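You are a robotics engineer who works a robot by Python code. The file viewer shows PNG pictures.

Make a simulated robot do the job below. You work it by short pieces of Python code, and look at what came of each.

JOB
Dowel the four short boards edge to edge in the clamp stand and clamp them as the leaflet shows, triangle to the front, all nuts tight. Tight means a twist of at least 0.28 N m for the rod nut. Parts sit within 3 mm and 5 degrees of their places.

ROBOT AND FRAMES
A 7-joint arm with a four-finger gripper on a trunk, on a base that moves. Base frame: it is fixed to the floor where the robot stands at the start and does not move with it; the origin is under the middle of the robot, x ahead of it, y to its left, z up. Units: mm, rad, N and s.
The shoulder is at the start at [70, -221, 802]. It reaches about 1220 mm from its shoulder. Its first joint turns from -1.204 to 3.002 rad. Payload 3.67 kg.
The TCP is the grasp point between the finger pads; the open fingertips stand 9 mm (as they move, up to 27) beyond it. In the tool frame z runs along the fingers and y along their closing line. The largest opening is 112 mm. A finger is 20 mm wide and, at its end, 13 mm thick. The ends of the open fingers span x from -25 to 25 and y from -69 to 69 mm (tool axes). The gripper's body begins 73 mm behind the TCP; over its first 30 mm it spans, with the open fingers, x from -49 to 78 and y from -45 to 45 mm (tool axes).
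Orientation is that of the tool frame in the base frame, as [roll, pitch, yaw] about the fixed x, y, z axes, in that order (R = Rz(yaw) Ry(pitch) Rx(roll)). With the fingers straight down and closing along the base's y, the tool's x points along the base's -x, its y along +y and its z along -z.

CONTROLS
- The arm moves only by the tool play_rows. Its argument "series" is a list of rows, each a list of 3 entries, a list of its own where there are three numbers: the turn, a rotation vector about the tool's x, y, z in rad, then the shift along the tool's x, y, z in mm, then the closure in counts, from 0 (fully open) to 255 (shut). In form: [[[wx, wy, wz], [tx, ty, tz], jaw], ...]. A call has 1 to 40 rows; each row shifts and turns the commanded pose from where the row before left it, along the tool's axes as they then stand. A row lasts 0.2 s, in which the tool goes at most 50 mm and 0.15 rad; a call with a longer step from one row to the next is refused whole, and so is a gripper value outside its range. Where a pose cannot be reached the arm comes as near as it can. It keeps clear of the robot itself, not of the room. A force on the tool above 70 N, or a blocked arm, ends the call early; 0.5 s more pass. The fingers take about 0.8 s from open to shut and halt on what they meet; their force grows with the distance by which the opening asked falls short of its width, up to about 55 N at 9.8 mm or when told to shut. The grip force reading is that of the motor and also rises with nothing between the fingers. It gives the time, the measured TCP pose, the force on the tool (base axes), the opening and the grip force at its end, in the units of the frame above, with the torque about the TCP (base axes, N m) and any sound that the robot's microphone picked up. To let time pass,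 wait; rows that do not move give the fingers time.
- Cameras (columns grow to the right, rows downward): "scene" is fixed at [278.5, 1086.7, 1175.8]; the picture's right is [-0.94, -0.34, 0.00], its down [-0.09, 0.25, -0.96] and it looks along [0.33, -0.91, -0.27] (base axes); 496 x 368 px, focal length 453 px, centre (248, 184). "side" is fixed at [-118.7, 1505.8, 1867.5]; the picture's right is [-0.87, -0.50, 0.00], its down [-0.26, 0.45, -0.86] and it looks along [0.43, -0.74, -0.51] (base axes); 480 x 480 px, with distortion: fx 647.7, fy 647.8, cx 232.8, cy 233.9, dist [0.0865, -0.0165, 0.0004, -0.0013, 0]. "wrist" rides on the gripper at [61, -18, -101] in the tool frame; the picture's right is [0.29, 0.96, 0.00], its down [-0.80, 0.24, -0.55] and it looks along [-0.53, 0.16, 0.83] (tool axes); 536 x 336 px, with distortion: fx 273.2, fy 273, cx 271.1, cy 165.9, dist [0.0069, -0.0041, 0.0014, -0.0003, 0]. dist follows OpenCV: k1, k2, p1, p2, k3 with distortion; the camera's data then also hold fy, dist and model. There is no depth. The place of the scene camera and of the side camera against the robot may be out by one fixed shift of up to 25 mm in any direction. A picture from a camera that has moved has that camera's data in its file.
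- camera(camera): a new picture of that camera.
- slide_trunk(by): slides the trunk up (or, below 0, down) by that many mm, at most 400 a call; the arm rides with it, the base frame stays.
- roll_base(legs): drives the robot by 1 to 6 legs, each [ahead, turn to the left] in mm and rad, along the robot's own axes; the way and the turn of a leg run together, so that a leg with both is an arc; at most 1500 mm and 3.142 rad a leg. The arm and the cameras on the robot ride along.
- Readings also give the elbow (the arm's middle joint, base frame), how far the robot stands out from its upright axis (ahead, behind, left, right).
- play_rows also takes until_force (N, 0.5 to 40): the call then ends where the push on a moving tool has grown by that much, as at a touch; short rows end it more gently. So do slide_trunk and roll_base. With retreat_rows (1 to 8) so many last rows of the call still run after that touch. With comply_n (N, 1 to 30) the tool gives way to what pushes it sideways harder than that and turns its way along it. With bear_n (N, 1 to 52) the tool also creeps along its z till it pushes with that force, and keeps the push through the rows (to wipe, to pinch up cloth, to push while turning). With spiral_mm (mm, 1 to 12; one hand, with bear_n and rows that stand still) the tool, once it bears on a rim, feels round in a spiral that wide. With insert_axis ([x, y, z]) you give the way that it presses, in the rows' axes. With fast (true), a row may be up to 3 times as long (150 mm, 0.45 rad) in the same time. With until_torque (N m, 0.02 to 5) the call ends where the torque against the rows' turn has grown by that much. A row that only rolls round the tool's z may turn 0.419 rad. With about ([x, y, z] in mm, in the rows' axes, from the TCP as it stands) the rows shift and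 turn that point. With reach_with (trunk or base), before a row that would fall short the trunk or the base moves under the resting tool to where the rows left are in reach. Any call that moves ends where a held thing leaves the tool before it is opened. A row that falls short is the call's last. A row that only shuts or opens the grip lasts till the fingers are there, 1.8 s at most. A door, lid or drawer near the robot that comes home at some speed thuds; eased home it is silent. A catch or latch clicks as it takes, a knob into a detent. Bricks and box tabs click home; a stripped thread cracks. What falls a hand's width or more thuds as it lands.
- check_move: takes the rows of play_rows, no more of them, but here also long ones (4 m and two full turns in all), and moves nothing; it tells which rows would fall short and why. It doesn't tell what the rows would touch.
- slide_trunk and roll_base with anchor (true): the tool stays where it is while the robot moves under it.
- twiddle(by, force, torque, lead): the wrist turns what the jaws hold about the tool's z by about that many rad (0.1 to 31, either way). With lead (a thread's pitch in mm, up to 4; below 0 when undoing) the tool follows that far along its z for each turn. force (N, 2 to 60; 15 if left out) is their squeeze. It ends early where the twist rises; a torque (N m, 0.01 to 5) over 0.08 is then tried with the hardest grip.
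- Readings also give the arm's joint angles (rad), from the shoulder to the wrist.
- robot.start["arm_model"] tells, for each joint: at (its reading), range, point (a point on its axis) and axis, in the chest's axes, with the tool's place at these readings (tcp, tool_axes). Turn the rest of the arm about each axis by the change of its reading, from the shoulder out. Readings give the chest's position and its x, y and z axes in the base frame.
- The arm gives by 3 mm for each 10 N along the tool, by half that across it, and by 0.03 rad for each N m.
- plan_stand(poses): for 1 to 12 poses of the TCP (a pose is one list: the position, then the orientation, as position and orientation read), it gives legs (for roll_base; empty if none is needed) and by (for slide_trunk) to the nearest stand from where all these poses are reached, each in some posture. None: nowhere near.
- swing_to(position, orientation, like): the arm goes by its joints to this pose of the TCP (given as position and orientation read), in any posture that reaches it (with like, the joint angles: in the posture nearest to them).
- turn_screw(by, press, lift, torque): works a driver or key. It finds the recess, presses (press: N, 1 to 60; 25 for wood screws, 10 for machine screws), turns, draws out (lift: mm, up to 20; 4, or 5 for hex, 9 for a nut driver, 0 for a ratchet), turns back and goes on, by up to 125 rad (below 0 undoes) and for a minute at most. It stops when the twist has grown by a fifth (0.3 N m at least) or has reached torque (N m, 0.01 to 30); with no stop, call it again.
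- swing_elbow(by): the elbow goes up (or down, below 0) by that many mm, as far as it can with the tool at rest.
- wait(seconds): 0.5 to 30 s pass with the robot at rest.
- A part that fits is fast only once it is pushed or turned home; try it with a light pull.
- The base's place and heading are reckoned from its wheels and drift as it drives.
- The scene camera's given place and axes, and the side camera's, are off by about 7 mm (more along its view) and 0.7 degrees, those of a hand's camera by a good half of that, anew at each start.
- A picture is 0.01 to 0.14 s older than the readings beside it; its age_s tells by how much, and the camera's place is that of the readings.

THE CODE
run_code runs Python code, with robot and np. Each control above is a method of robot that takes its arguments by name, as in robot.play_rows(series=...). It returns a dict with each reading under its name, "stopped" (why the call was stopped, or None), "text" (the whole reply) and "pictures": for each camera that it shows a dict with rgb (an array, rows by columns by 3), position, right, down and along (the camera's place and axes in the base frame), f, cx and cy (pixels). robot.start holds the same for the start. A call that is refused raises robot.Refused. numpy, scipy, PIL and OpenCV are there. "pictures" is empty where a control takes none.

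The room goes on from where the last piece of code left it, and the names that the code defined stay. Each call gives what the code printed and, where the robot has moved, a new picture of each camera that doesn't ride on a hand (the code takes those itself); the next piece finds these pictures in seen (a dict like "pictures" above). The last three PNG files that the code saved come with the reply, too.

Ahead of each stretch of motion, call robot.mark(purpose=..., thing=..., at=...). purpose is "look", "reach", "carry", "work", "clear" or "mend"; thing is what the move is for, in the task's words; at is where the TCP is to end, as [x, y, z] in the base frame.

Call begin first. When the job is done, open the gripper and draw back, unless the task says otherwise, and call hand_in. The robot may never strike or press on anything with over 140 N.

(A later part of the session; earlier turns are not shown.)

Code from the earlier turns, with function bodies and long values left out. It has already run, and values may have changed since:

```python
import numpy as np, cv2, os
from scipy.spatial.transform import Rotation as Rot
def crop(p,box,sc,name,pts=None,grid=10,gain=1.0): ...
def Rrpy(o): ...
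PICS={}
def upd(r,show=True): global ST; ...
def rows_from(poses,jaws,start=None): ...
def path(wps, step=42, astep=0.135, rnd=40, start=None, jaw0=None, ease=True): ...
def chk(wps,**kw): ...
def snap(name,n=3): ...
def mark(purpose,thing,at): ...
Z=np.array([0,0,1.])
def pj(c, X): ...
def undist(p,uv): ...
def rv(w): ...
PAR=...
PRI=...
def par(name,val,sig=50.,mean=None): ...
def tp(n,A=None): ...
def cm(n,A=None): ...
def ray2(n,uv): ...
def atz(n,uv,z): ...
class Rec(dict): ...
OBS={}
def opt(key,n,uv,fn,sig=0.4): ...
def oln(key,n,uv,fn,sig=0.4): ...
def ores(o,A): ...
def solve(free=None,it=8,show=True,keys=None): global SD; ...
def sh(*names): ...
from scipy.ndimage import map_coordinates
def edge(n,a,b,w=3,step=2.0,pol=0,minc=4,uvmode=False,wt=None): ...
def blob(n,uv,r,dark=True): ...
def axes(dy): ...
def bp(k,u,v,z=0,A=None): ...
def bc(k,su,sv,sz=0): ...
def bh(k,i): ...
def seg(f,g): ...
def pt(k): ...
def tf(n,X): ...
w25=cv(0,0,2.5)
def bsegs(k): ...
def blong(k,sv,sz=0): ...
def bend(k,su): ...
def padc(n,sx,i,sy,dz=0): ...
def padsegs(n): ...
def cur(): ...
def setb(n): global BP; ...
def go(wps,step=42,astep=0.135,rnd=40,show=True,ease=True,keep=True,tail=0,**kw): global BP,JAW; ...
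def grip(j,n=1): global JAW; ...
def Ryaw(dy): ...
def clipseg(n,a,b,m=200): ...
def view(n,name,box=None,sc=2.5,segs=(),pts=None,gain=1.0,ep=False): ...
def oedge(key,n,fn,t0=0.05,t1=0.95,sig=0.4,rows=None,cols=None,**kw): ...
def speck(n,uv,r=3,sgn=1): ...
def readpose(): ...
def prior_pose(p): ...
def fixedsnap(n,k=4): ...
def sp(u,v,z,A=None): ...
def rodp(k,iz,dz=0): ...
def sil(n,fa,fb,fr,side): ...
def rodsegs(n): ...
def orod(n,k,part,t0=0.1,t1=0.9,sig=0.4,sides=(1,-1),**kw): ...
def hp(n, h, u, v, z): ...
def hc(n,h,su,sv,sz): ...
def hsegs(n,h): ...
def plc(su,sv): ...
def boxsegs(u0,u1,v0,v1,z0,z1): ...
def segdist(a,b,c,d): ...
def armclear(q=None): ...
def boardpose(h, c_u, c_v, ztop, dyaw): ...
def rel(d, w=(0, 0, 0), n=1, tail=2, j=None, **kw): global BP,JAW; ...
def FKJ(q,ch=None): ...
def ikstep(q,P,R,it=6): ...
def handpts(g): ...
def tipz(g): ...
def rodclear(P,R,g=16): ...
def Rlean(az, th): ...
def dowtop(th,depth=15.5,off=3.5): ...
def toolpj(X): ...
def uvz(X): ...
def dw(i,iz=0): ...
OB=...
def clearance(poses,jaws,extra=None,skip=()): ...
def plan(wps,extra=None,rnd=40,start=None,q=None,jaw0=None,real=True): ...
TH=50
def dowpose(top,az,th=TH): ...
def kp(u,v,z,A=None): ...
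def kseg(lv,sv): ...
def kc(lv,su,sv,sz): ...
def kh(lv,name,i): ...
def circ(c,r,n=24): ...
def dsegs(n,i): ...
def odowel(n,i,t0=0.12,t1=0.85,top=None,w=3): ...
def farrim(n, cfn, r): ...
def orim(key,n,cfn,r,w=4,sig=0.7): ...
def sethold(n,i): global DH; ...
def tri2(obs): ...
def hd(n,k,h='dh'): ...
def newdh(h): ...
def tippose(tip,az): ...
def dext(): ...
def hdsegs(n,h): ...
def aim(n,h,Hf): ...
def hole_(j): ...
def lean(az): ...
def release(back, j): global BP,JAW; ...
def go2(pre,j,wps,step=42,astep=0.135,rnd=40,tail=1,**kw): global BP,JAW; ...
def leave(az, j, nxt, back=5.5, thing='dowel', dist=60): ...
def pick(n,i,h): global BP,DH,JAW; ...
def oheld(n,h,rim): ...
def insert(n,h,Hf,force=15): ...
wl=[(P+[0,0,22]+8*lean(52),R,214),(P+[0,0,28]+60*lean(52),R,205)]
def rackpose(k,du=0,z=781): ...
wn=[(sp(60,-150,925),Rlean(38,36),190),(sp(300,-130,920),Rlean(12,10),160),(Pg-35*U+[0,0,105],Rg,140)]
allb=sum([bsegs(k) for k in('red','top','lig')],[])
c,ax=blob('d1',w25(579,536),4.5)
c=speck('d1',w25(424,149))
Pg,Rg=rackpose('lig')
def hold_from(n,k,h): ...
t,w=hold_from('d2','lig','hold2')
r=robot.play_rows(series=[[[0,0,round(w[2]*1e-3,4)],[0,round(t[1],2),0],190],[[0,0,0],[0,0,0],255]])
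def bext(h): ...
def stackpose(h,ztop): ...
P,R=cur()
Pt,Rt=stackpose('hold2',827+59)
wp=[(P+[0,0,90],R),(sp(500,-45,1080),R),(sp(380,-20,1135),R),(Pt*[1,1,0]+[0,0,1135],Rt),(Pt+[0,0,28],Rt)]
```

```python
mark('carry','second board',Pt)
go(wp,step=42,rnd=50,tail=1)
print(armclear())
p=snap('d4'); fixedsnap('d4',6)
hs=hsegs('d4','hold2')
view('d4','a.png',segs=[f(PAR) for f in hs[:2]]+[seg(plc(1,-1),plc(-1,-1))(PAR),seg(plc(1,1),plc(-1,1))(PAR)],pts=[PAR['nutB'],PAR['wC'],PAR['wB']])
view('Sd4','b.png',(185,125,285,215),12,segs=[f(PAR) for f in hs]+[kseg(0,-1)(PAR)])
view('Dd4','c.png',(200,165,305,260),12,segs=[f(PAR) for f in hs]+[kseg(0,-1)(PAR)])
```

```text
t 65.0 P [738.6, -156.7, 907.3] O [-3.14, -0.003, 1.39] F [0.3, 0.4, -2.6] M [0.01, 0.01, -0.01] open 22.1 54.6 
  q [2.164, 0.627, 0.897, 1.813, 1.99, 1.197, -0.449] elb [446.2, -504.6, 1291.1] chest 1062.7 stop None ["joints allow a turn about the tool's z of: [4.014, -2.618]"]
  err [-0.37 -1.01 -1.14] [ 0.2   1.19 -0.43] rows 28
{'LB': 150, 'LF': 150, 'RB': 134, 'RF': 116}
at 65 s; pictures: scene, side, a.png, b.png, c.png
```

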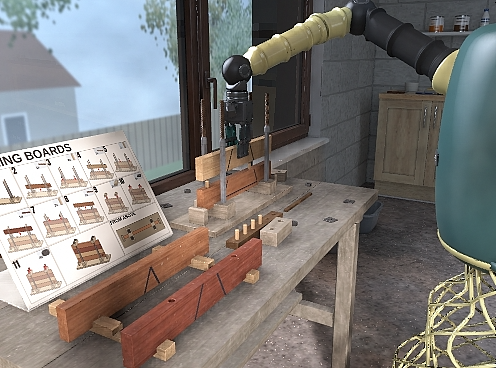

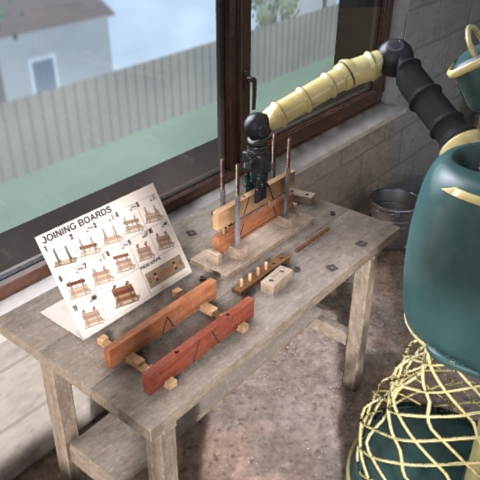

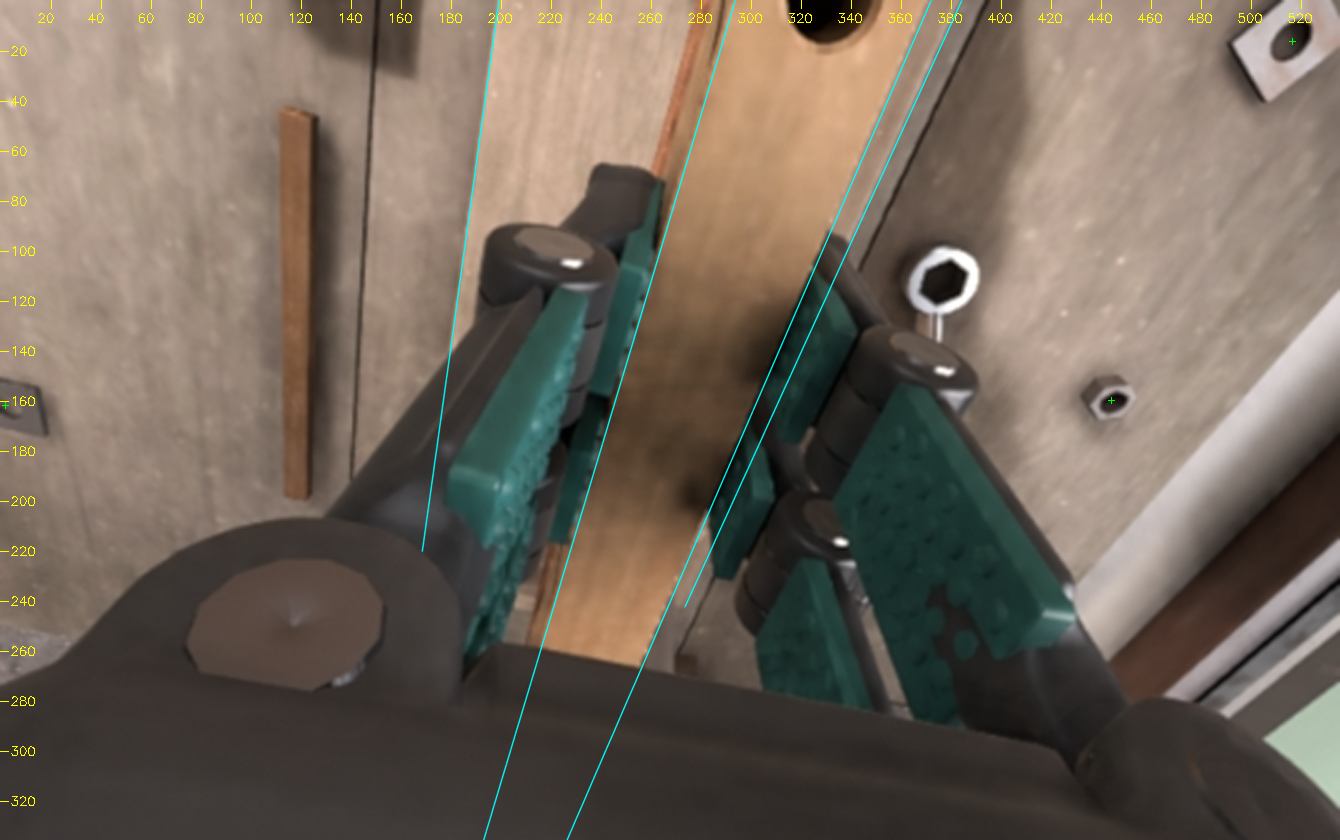

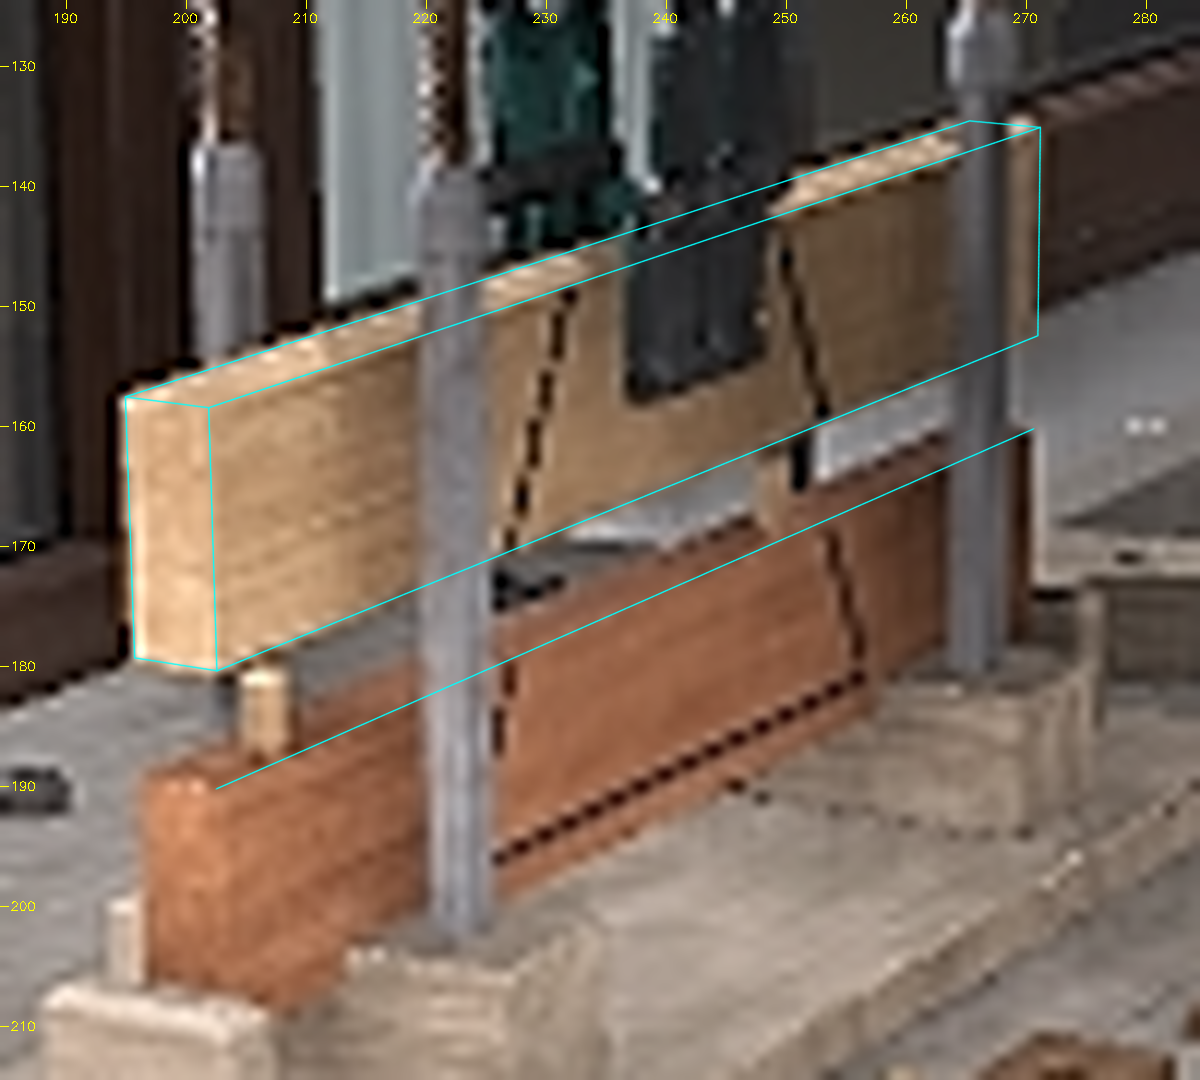

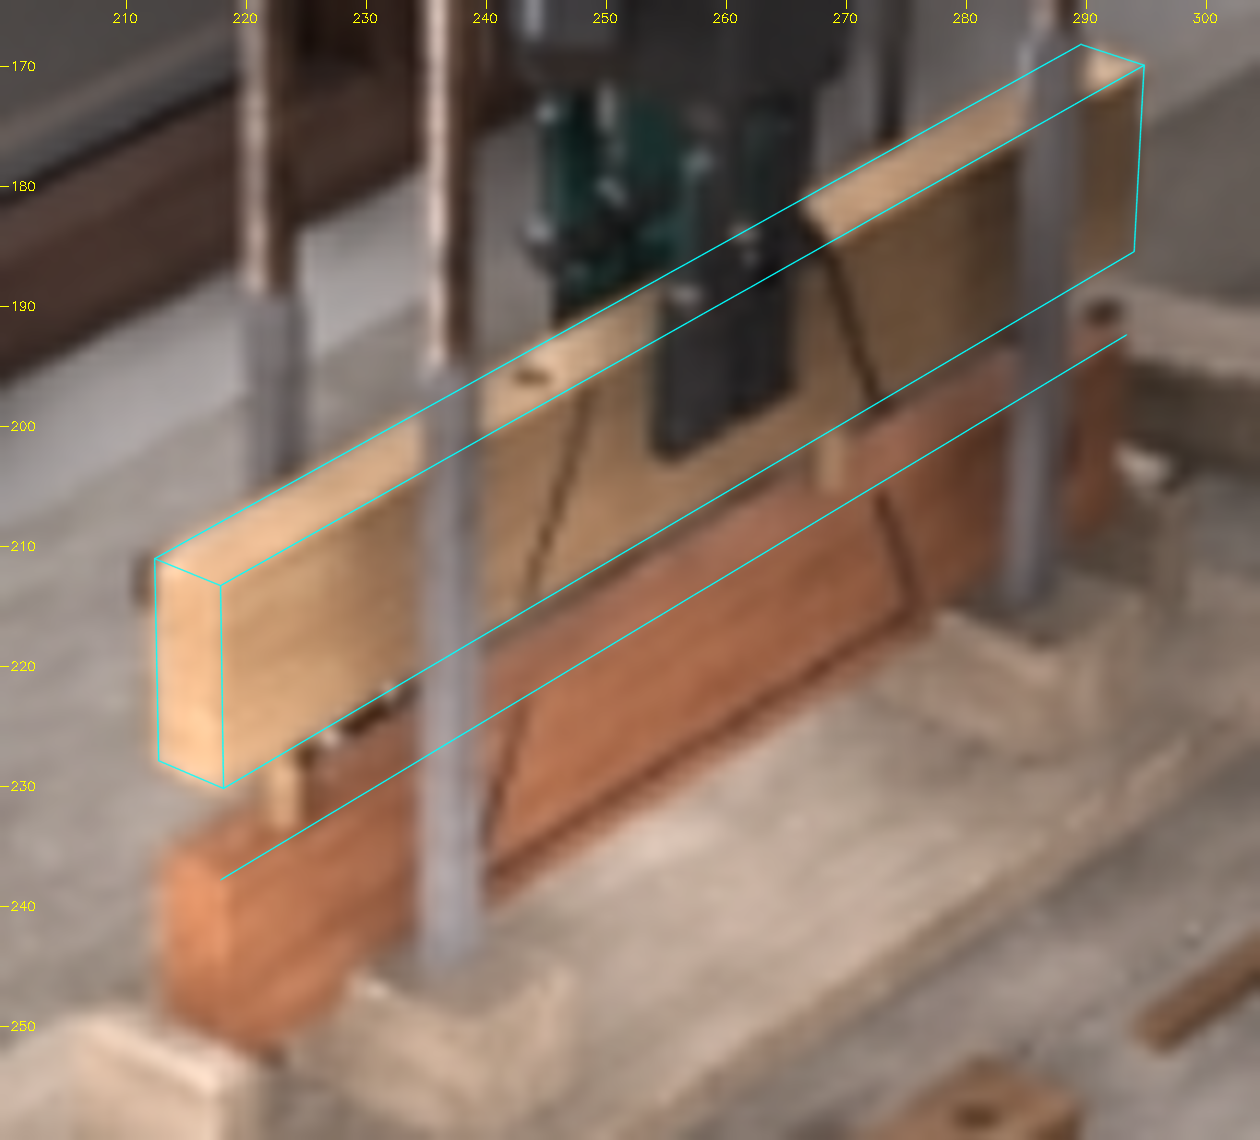

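```python
def match(ref,n,X,r=9,sr=6,nrm=Z):
    cr,cn=cm(ref),cm(n); u=pj(cn,X)[0]; u0=np.round(u).astype(int)
    im=PICS[n]['rgb'].astype(np.float32); h,w=im.shape[:2]
    if not(r+1<=u0[0]<w-r-1 and r+1<=u0[1]<h-r-1): return None,0
    yy,xx=np.mgrid[-r:r+1,-r:r+1]; uv=np.c_[xx.ravel(),yy.ravel()]+u
    C,v=ray2(n,uv); Y=C+v*(((X-C)@nrm)/(v@nrm))[:,None]; q=pj(cr,Y)
    ir=PICS[ref]['rgb'].astype(np.float32).mean(2); t=map_coordinates(ir,[q[:,1],q[:,0]],order=1,mode='nearest'); t=t-t.mean(); g=im.mean(2)
    def ncc(d):
        s_=map_coordinates(g,[uv[:,1]+d[1],uv[:,0]+d[0]],order=1,mode='nearest'); s_=s_-s_.mean(); return (s_@t)/np.sqrt((s_@s_)*(t@t)+1e-6)
    best=max(((ncc((a,b)),a,b) for a in range(-sr,sr+1) for b in range(-sr,sr+1)))
    for st_ in(.5,.2,.08):
        best=max(((ncc((best[1]+a*st_,best[2]+b*st_)),best[1]+a*st_,best[2]+b*st_) for a in(-2,-1,0,1,2) for b in(-2,-1,0,1,2)))
    return u+best[1:],best[0]
LM={}
def landmark(name,ref,uv,z,sz=4,r=9):
    X=atz(ref,uv,z); par(name,X,np.array([50,50,sz])); LM[name]=(ref,r); opt(name+ref,ref,uv,pt(name),0.3)
def seelm(n,names=None,thr=0.8,sr=5):
    for k in names or LM:
        ref,r=LM[k]
        if ref==n: continue
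        u,c=match(ref,n,PAR[k],r,sr)
        if u is not None and c>thr: opt(k+n,n,u,pt(k),0.4)
        if u is not None: print(n,k,round(c,2),(u-pj(cm(n),PAR[k])[0]).round(1),end='; ')
    print()
landmark('L_wr','b0',w25(958,280),732,r=13);landmark('L_pen','b0',w25(277,106),727,r=10);landmark('L_nut','b0',w25(1133,403),729,r=9);landmark('L_wc','b0',w25(1290,55),723,r=12)
landmark('L_s1','b0',w25(1115,248),720,1,r=7)
for n in('a8','a9','d4','a7'): seelm(n)
oedge('d4e2','d4',seg(plc(1,-1),plc(-1,-1)),0,1,rows=(4,130),w=2.5)
oedge('d4e1','d4',hs[1],0,1,rows=(4,88),w=3)
for i in(4,5): oedge('hSd4%d'%i,'Sd4',hs[i],0.1,0.8,w=2,sig=.4)
oedge('hSd42','Sd4',hs[2],0.02,0.15,w=2); oedge('hSd42b','Sd4',hs[2],0.68,0.8,w=2)
solve(show=1.3); sh('p_d4','p_b0','hold2','sb','st','bd')
setb('d4'); Pt,Rt=stackpose('hold2',PAR['sb'][3]+PAR['bd'][3]); P,R=cur(); print(P-Pt,Rot.from_matrix(R@Rt.T).as_rotvec()*1e3)
```

```text
a8 L_wr 0.96 [-0.1  0. ]; a8 L_pen 0.98 [-0.3  0.1]; a8 L_nut 0.99 [-0.1  0. ]; a8 L_wc 1.0 [0.  0.1]; a8 L_s1 0.96 [-0.1  0.2]; 
a9 L_wr 0.99 [-0.1 -0.4]; a9 L_pen 0.98 [ 0.5 -0.6]; a9 L_nut 0.99 [ 0.  -0.2]; a9 L_s1 0.99 [-0.3  0. ]; 
d4 L_wr 0.99 [-0.4 -0.6]; d4 L_pen 0.99 [ 0.  -0.4]; d4 L_nut 0.99 [-0.4 -0.6]; d4 L_wc 1.0 [-0.6 -0.7]; d4 L_s1 0.98 [-0.3 -0.5]; 
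a7 L_wr 0.31 [ 1.2 -3.3]; a7 L_pen 0.94 [-1.3  0.3]; a7 L_nut 0.84 [0.3 0.1]; a7 L_s1 0.97 [-0.1  0.1]; 
p_d4 [ 0.3  -0.1   0.39 -0.35  0.2  -0.5 ] +- [0.32 0.34 0.34 1.15 1.05 0.91]
p_b0 [ 0.59 -0.54  0.52 -0.22  0.27  0.11] +- [0.28 0.3  0.3  1.19 1.03 0.84]
hold2 [-1.7  -0.1  -5.18 -0.09 -3.75 -0.26] +- [0.38 0.12 0.33 1.99 1.41 0.93]
sb [ -0.14   0.02   1.37 827.26  -4.89] +- [0.39 0.23 1.66 0.33 7.15]
st [ 738.44 -156.58   -0.47] +- [0.29 0.39 1.5 ]
bd [787.06 400.01  22.02  58.9 ] +- [0.4  0.44 0.08 0.37]
[-0.12 -0.99 26.45] [0.29 1.45 0.27]
at 65 s; pictures: none, as the robot has not moved
```

```python
mark('work','second board',Pt)
go([(Pt+[0,0,21],Rt),(Pt+[0,0,-8],Rt)],step=3.5,rnd=0,ease=False,until_force=18)
print('gap',cur()[0]-Pt)
p=snap('d5'); fixedsnap('d5',4)
crop(PICS['Sd5'],(185,125,285,215),12,'b.png');crop(PICS['Dd5'],(200,165,305,260),12,'c.png')
```

```text
t 67.8 P [738.1, -153.3, 881.4] O [-3.14, -0.003, 1.39] F [-0.5, -1.0, -0.7] M [0.22, -0.05, -0.01] open 22.1 54.6 
  q [2.136, 0.62, 0.883, 1.817, 1.965, 1.164, -0.435] elb [456.7, -500.3, 1282.6] chest 1062.6 stop stopped in row 10: the force on the tool changed by as much as was asked; the commanded pose now lies on the row's line, as far along as the tool got ["joints allow a turn about the tool's z of: [4.014, -2.618]", "stopped in row 10: the force on the tool changed by as much as was asked; the commanded pose now lies on the row's line, as far along as the tool got"]
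  err [-0.39  1.46  8.45] [-0.18  1.24 -0.55] rows 10
gap [-0.39  1.46  0.45]
at 68 s; pictures: scene, side, b.png, c.png
```

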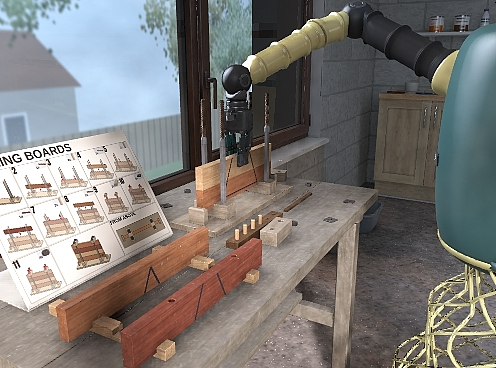

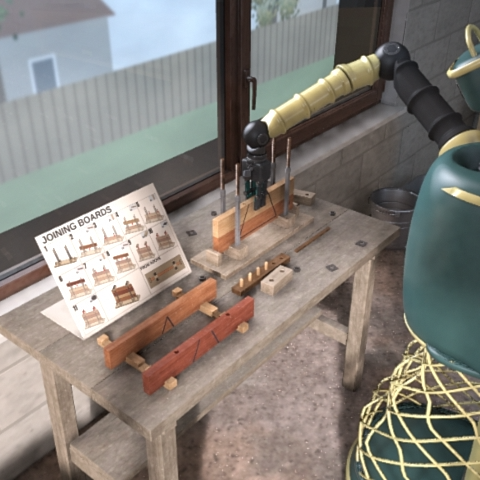

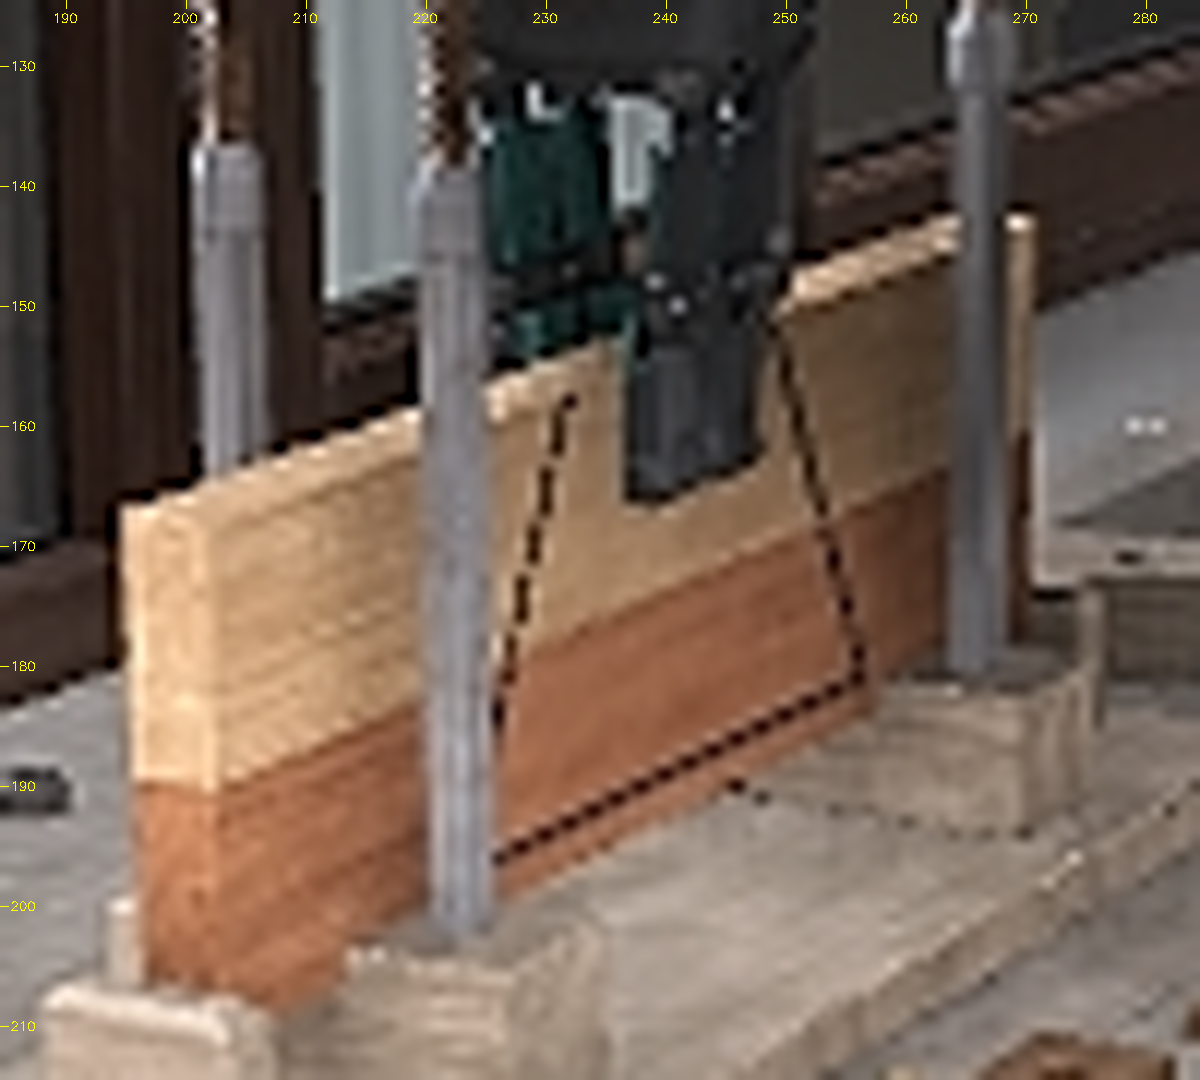

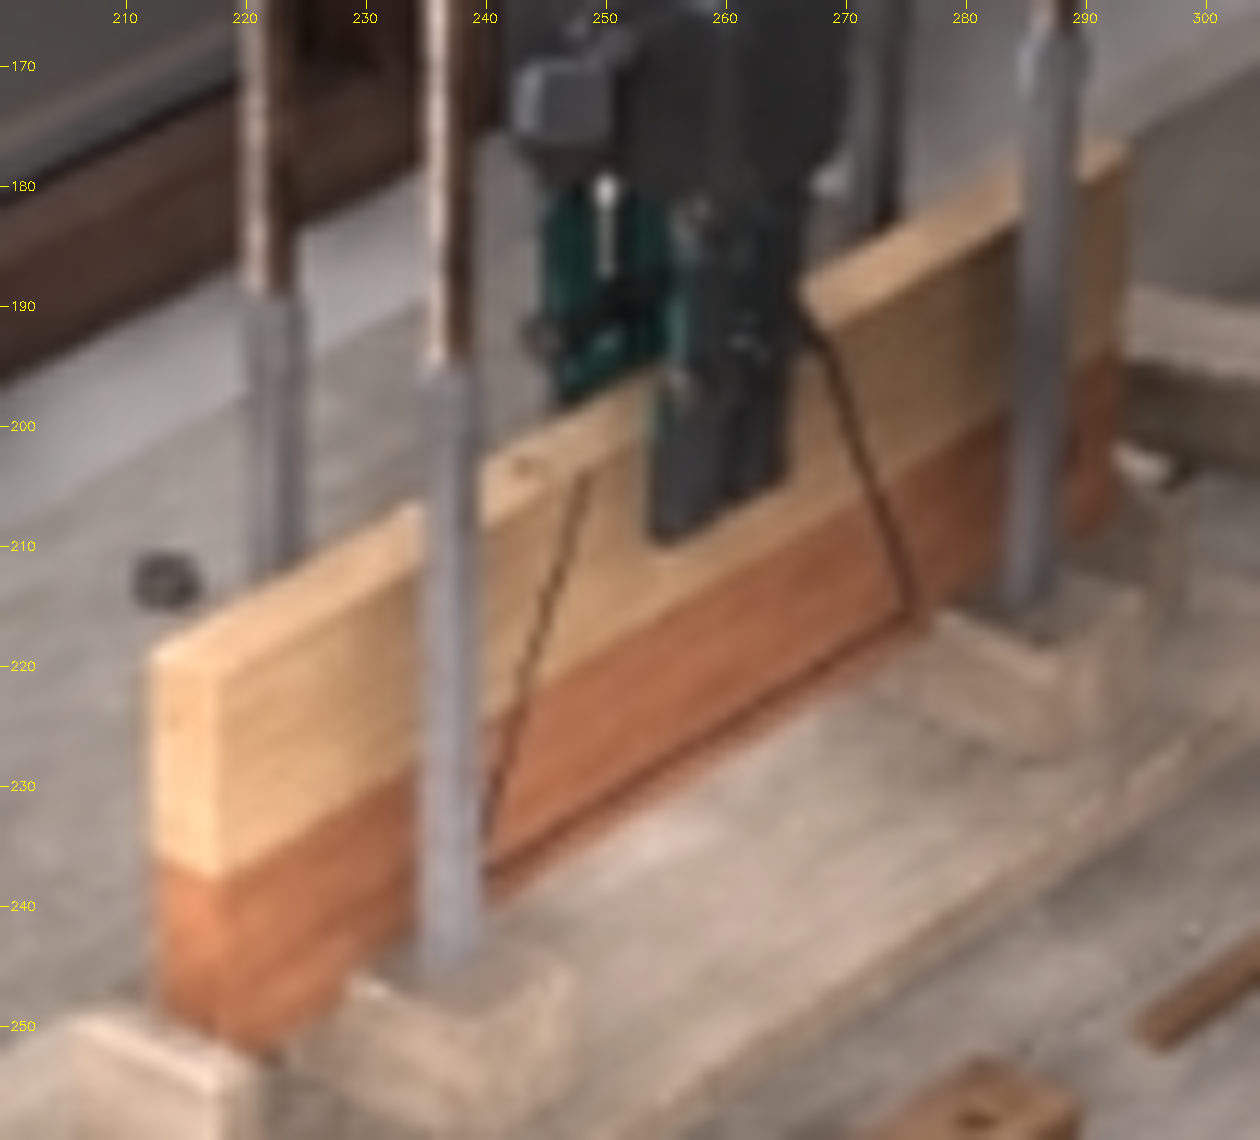

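```python
seelm('d5')
oedge('d5e2','d5',seg(plc(1,-1),plc(-1,-1)),0,1,rows=(4,130),w=2.5)
par('bH',[59.5],1.0)
def kc(lv,su,sv,sz): return lambda A: kp(su*A['bd'][1]/2,sv*A['bd'][2]/2,A['bH'][0]*(lv-sz),A)
def kh(lv,name,i): return lambda A: kp(A['h_'+name][i],0,A['bH'][0]*lv,A)
def kseg(lv,sv): return seg(kc(lv,1,sv,0),kc(lv,-1,sv,0))
OBS['seat2']=('f','d5',None,lambda A:hp('d5','hold2',0,0,0)(A)-kp(0,0,A['bH'][0],A),0.3)
solve(show=1.3); sh('p_d5','bH','sb','hold2')
OB['stack']=(-200,200,-11,11,766,887); OB.pop('d0');OB.pop('d1')
setb('d5'); P,R=cur()
Pd,Rd=dowpose(dw(3)(PAR),100)
wu=[(P+[0,0,62],R,160)]
wn=[(sp(10,-85,955),Rlean(35,15),180),(sp(110,-150,870),Rlean(90,45),195),(Pd+[0,0,28],Rd,195),(Pd,Rd,195)]
q=plan(wu+wn,jaw0=165,rnd=35)
DH=dowtop(TH); H=kh(1,'lig',0)(PAR)
wp=[(Pd+[0,0,50],Rd),tippose(H+90*lean(100)+[0,0,18],108),tippose(H+20*lean(110)+[0,0,15],110),tippose(H+[0,0,10],110)]
q=plan(wp,dext(),start=(Pd,Rd),q=q,jaw0=255)
Pe,Re=wp[-1]; Pd2,Rd2=dowpose(dw(2)(PAR),105)
wn2=[(Pe+[0,0,5]+70*lean(110),Re,205),(Pd2+[0,0,70],Rd2,195),(Pd2,Rd2,195)]
q=plan(wn2,start=(Pe,Re),q=q,jaw0=214)
H=kh(1,'lig',1)(PAR)
wp2=[(Pd2+[0,0,55],Rd2),tippose(sp(0,-140,860),115),tippose(sp(-215,-95,900),132),tippose(H+20*lean(135)+[0,0,15],135),tippose(H+[0,0,10],135)]
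q=plan(wp2,dext(),start=(Pd2,Rd2),q=q,jaw0=255)
```

```text
d5 L_wr 0.99 [ 0.4 -1. ]; d5 L_pen 0.98 [ 0.5 -1.5]; d5 L_nut 1.0 [ 0.6 -0.8]; d5 L_wc 1.0 [ 1. -1.]; d5 L_s1 0.98 [ 0.7 -0.9]; 
p_d5 [-0.28 -0.88  0.19 -0.27  0.24  0.39] +- [0.31 0.29 0.32 1.17 1.04 0.92]
bH [59.57] +- [0.51]
sb [ -0.01   0.01   1.12 827.28  -3.31] +- [0.38 0.22 1.63 0.32 5.2 ]
hold2 [-1.95 -0.1  -5.19 -0.13 -3.74 -0.24] +- [0.31 0.11 0.32 1.99 1.41 0.93]
clear {'stack': (0.0, 0), 'caul1': (13.6, 38), 'table': (26.0, 38), 'LF': (33.1, 6)} of 39
arm 107 joint margin 0.14 [ 2.07  0.21  0.73  2.35  0.63  1.29 -0.68]
every row is in reach
clear {'stack': (9.8, 19), 'caul1': (25.8, 0), 'table': (21.1, 0), 'LB': (35.3, 19), 'LF': (34.4, 19)} of 20
arm 188 joint margin 0.09 [ 2.43  0.52  0.62  2.21  0.79  0.75 -1.23]
clear {'stack': (30.4, 0), 'caul1': (12.4, 20), 'table': (26.0, 20), 'LF': (37.9, 7)} of 21
arm 196 joint margin 0.13 [ 2.06  0.17  0.76  2.31  0.62  1.24 -0.73]
clear {'stack': (9.8, 36), 'caul1': (25.0, 0), 'table': (21.3, 0), 'RB': (14.0, 36), 'RF': (20.8, 36)} of 37
arm 196 joint margin -0.09 [ 2.81  0.81 -0.01  2.17  0.46 -0.04 -1.59]
at 68 s; pictures: scene, side
```

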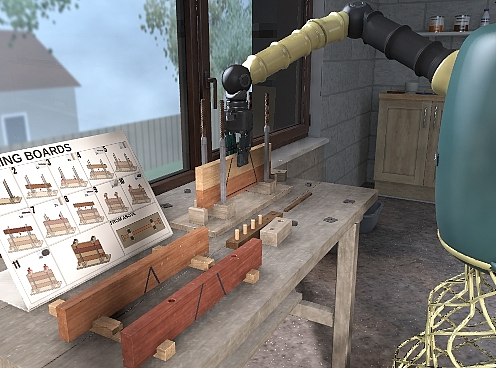

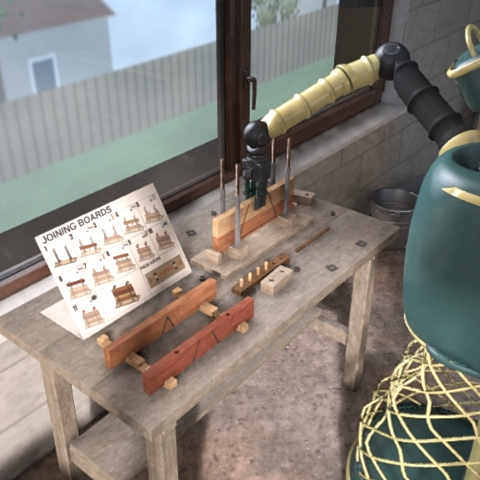

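```python
mark('clear','second board',wu[0][0])
go2(release(0,168),168,wu,step=40,tail=0)
mark('reach','dowel',Pd)
go(wn,step=38,rnd=35,tail=1)
p=snap('e1')
view('e1','a.png',segs=sum([dsegs('e1',i) for i in(1,2,3)],[])+[hole_(0)(PAR),kseg(1,-1)(PAR),kseg(0,-1)(PAR)])
```

```text
t 69.2 P [739.1, -154.6, 943.7] O [-3.14, -0.005, 1.39] F [0.3, -0.2, 0.1] M [0.0, 0.03, 0.01] open 41.3 0.0 
  q [2.199, 0.63, 0.918, 1.798, 2.026, 1.243, -0.464] elb [436.2, -501.0, 1304.6] chest 1062.7 stop None ["joints allow a turn about the tool's z of: [4.014, -2.618]"]
  err [ 0.55 -0.27 -0.3 ] [ 2.   -0.66 -1.28] rows 4
t 73.2 P [612.2, -3.4, 781.9] O [-3.14, 0.881, 3.134] F [0.2, 0.6, -0.4] M [-0.03, -0.01, 0.0] open 26.4 0.0 
  q [2.075, 0.201, 0.724, 2.351, 0.63, 1.297, -0.674] elb [536.1, -301.1, 1288.9] chest 1063.8 stop None ["joints allow a turn about the tool's z of: [5.585, -1.571]"]
  err [ 1.37 -0.58 -0.51] [-1.69 -8.7  -3.1 ] rows 19
at 73 s; pictures: scene, side, a.png
```

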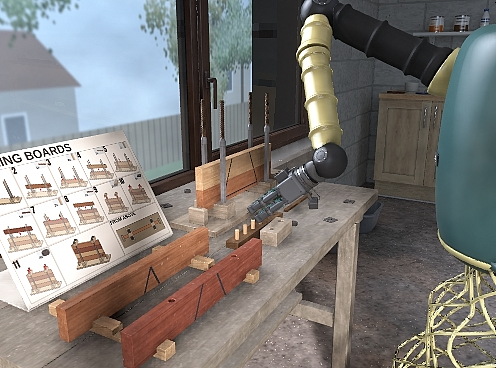

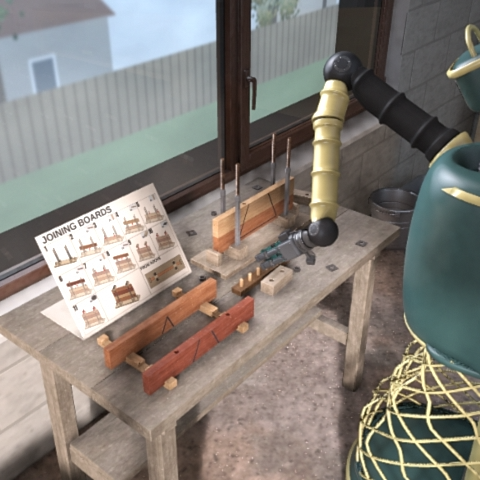

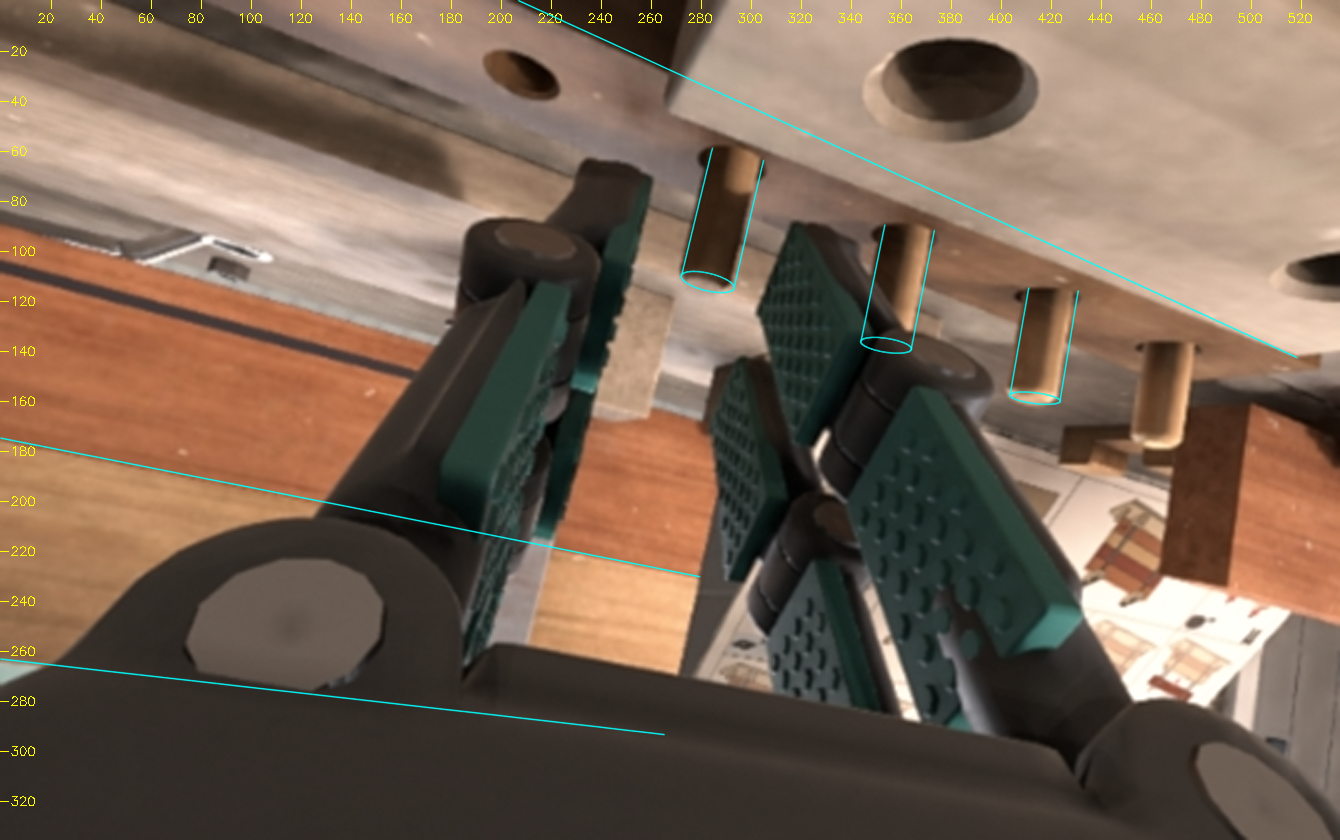

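```python
for i in(0,1,3): odowel('e1',i,w=3,t1=0.75)
oedge('e1s1','e1',kseg(0,-1),0,1,cols=(6,120),w=3);oedge('e1s2','e1',kseg(0,-1),0,1,cols=(224,275),w=3)
oedge('e1s3','e1',seg(kc(0,1,-1,0),kc(0,1,-1,1)),0.05,0.55,w=3); oedge('e1s4','e1',seg(kc(1,1,-1,0),kc(1,1,-1,1)),0.45,0.95,w=3)
oedge('hole1f','e1',hole_(0),0,1,cols=(215,264),w=3)
solve(show=1.3); sh('p_e1','sb','dz')
pick('e1',3,'dh3')
P,R=cur(); H=kh(1,'lig',0)(PAR)
wp=[(P+[0,0,50],R),tippose(H+90*lean(100)+[0,0,18],108),tippose(H+20*lean(110)+[0,0,15],110),tippose(H+[0,0,10],110)]
mark('carry','dowel',tippose(H-[0,0,17.5],110)[0])
go(wp,step=35,tail=1)
p=snap('e2')
view('e2','a.png',segs=hdsegs('e2','dh3')+rodsegs('e2')+circ(H,5.2)+[kseg(1,1)(PAR),kseg(1,-1)(PAR)])
crop(PICS['e2'],(220,0,380,110),8,'c.png')
```

```text
p_e1 [ 0.13  0.44 -0.59  1.19  0.81 -0.58] +- [0.34 0.28 0.27 1.04 1.19 1.02]
sb [  0.04  -0.02   1.09 827.36  -5.39] +- [0.37 0.21 1.63 0.3  4.99]
dz [761.34 735.78   4.9 ] +- [0.35 0.73 0.03]
trim [ 0.18  0.17 -2.01]
t 73.8 P [612.1, -1.6, 782.9] O [-3.14, 0.88, 3.133] F [0.4, 0.6, -0.5] M [0.02, 0.01, 0.01] open 10.2 54.6 
  q [2.077, 0.199, 0.726, 2.354, 0.632, 1.299, -0.672] elb [537.2, -303.4, 1288.3] chest 1063.7 stop None ["joints allow a turn about the tool's z of: [5.585, -1.571]"]
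held (array([10.88,  0.  , 19.72]), array([0.77, 0.  , 0.64]))
t 76.6 P [739.9, -97.0, 952.6] O [-3.135, 0.873, -2.967] F [0.1, -0.1, -0.2] M [-0.04, -0.03, 0.02] open 10.2 54.8 
  q [2.431, 0.506, 0.616, 2.217, 0.784, 0.749, -1.216] elb [395.9, -456.1, 1397.2] chest 1064.2 stop None ["joints allow a turn about the tool's z of: [5.411, -3.142]"]
  err [-0.96  2.06 -0.73] [-5.57  6.2   0.97] rows 12
at 77 s; pictures: scene, side, a.png, c.png
```

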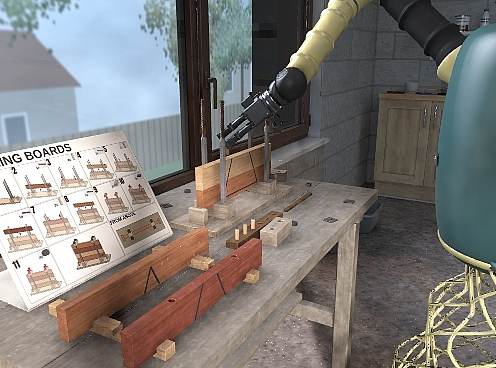

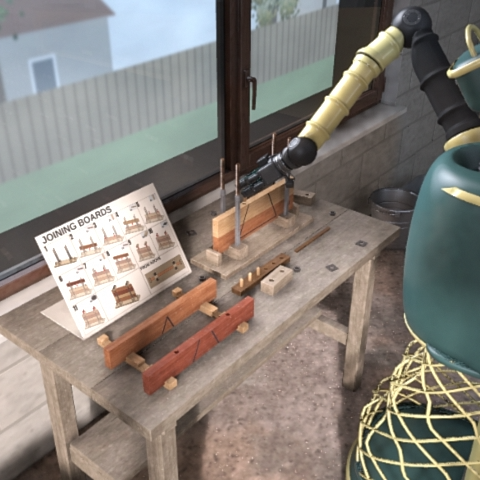

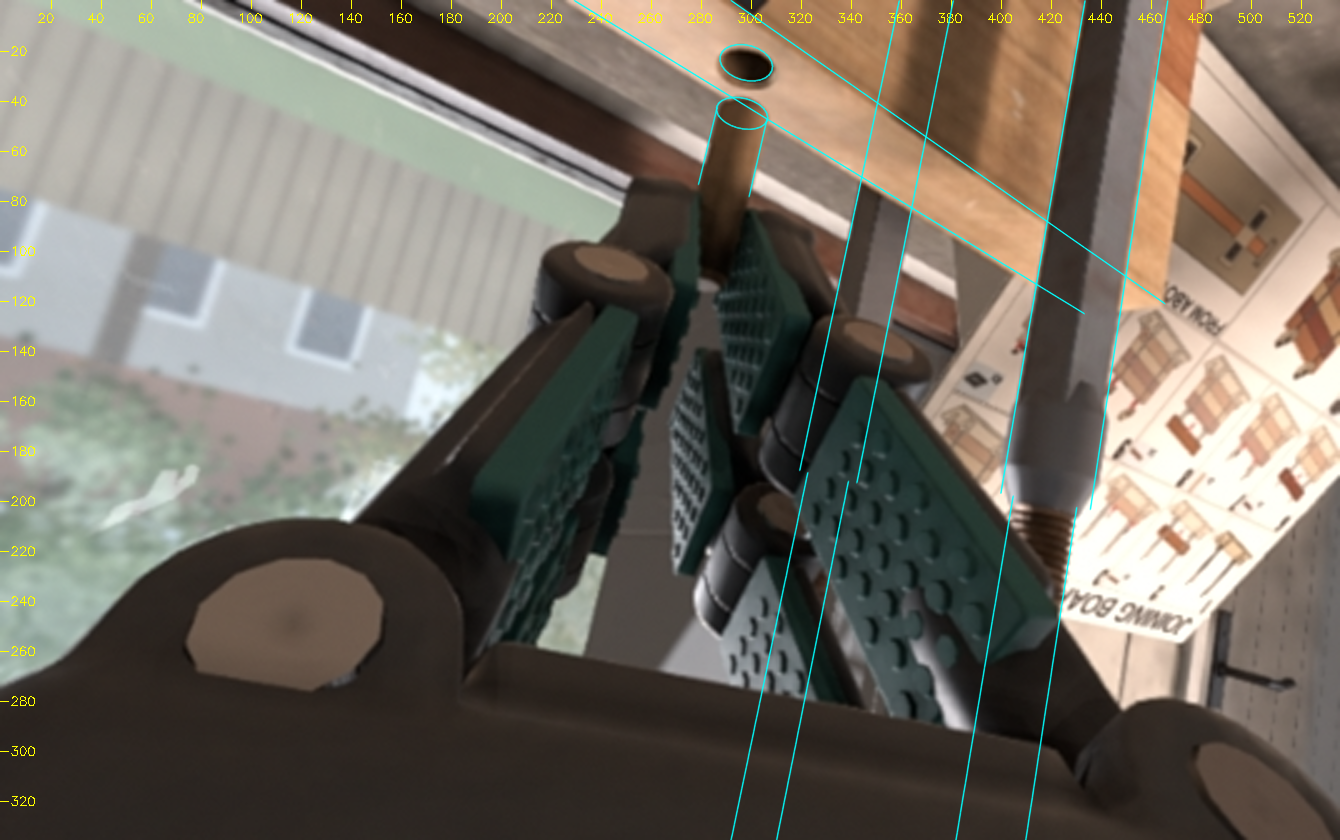

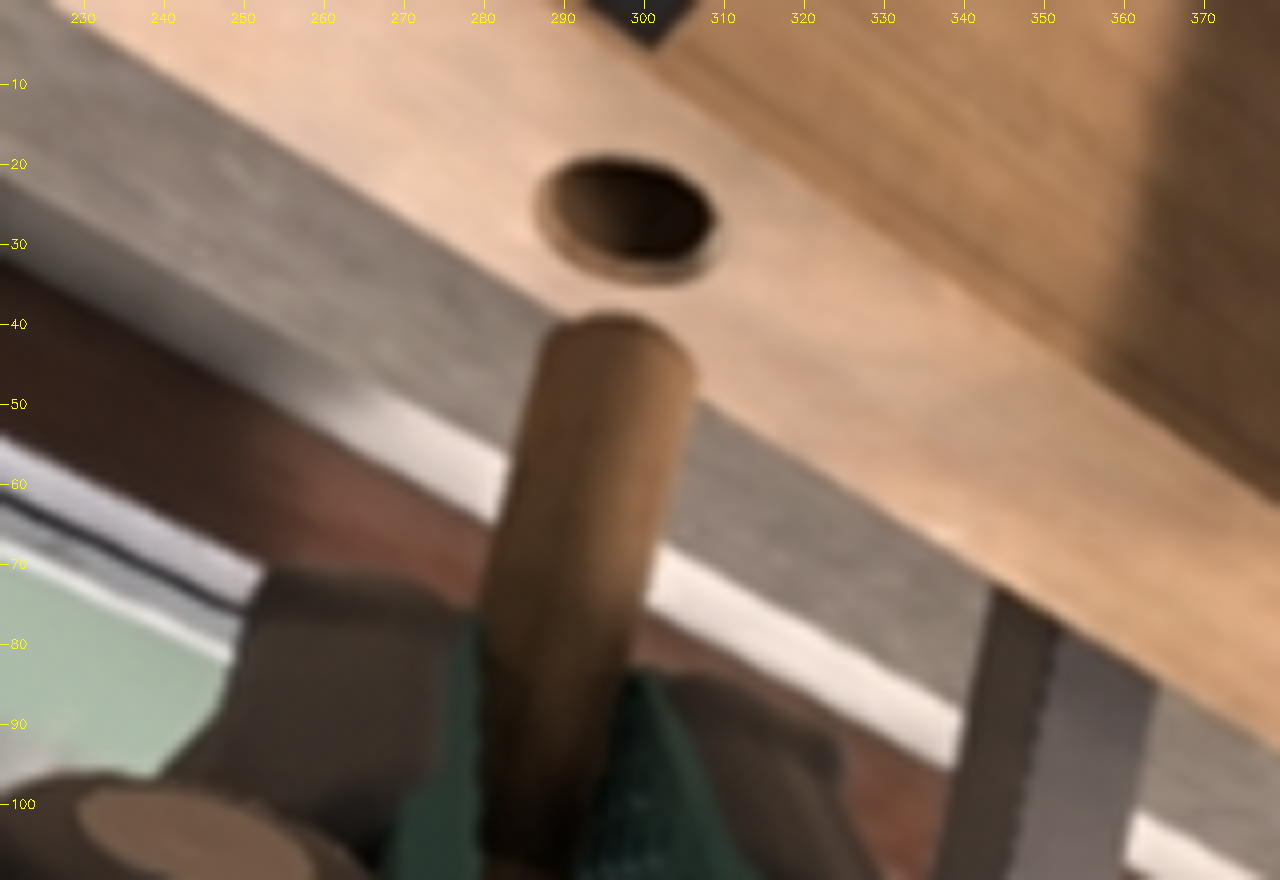

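```python
opt('h0e2','e2',(298.0,26.9),kh(1,'lig',0),0.4)
PRI['dh3']=(PRI['dh3'][0],np.array([.6,.25,.6,14,8]))
oheld('e2','dh3',38.7)
oedge('e2e1','e2',kseg(1,1),0,1,cols=(232,284),w=3);oedge('e2e2','e2',kseg(1,1),0,1,cols=(310,408),w=3);oedge('e2e3','e2',kseg(1,-1),0,1,cols=(305,415),w=3)
oedge('e2e4','e2',seg(kc(1,1,-1,0),kc(1,1,-1,1)),0.05,0.9,w=3)
orod('e2','LF','s',0.35,0.8,w=4,sig=1.5)
solve(show=1.3); sh('p_e2','dh3','sb','h_lig','bH')
insert('e2','dh3',kh(1,'lig',0))
p=snap('e3'); view('e3','a.png',(220,0,380,130),8,segs=hdsegs('e3','dh3'))
```

```text
p_e2 [-0.39 -0.2  -0.33  0.01 -0.03  0.01] +- [0.4  0.4  0.41 1.13 1.26 1.19]
dh3 [ 10.88   0.06  19.83 878.33   0.18] +- [ 0.32  0.18  0.58 12.9   6.22]
sb [  0.05  -0.01   0.84 827.4   -2.4 ] +- [0.35 0.2  1.45 0.3  4.29]
h_lig [  60.38 -171.45] +- [0.37 0.45]
bH [59.69] +- [0.44]
tip-hole [-1.19  1.02  8.96] axis [  -4.42   -5.12 -999.98]
t 79.4 P [741.7, -99.3, 925.5] O [-3.137, 0.878, -2.968] F [0.9, -0.3, 5.2] M [-0.03, -0.06, 0.02] open 10.2 55.5 
  q [2.379, 0.511, 0.613, 2.218, 0.707, 0.771, -1.169] elb [413.3, -458.0, 1377.5] chest 1064.1 stop stopped in row 11: the force on the tool changed by as much as was asked; the commanded pose now lies on the row's line, as far along as the tool got ["joints allow a turn about the tool's z of: [5.411, -2.793]", "stopped in row 11: the force on the tool changed by as much as was asked; the commanded pose now lies on the row's line, as far along as the tool got"]
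  err [ 0.27 -0.48  8.3 ] [ 3.21 -4.1   0.35] rows 11
depth 17.7001998916312
at 79 s; pictures: scene, side, a.png
```

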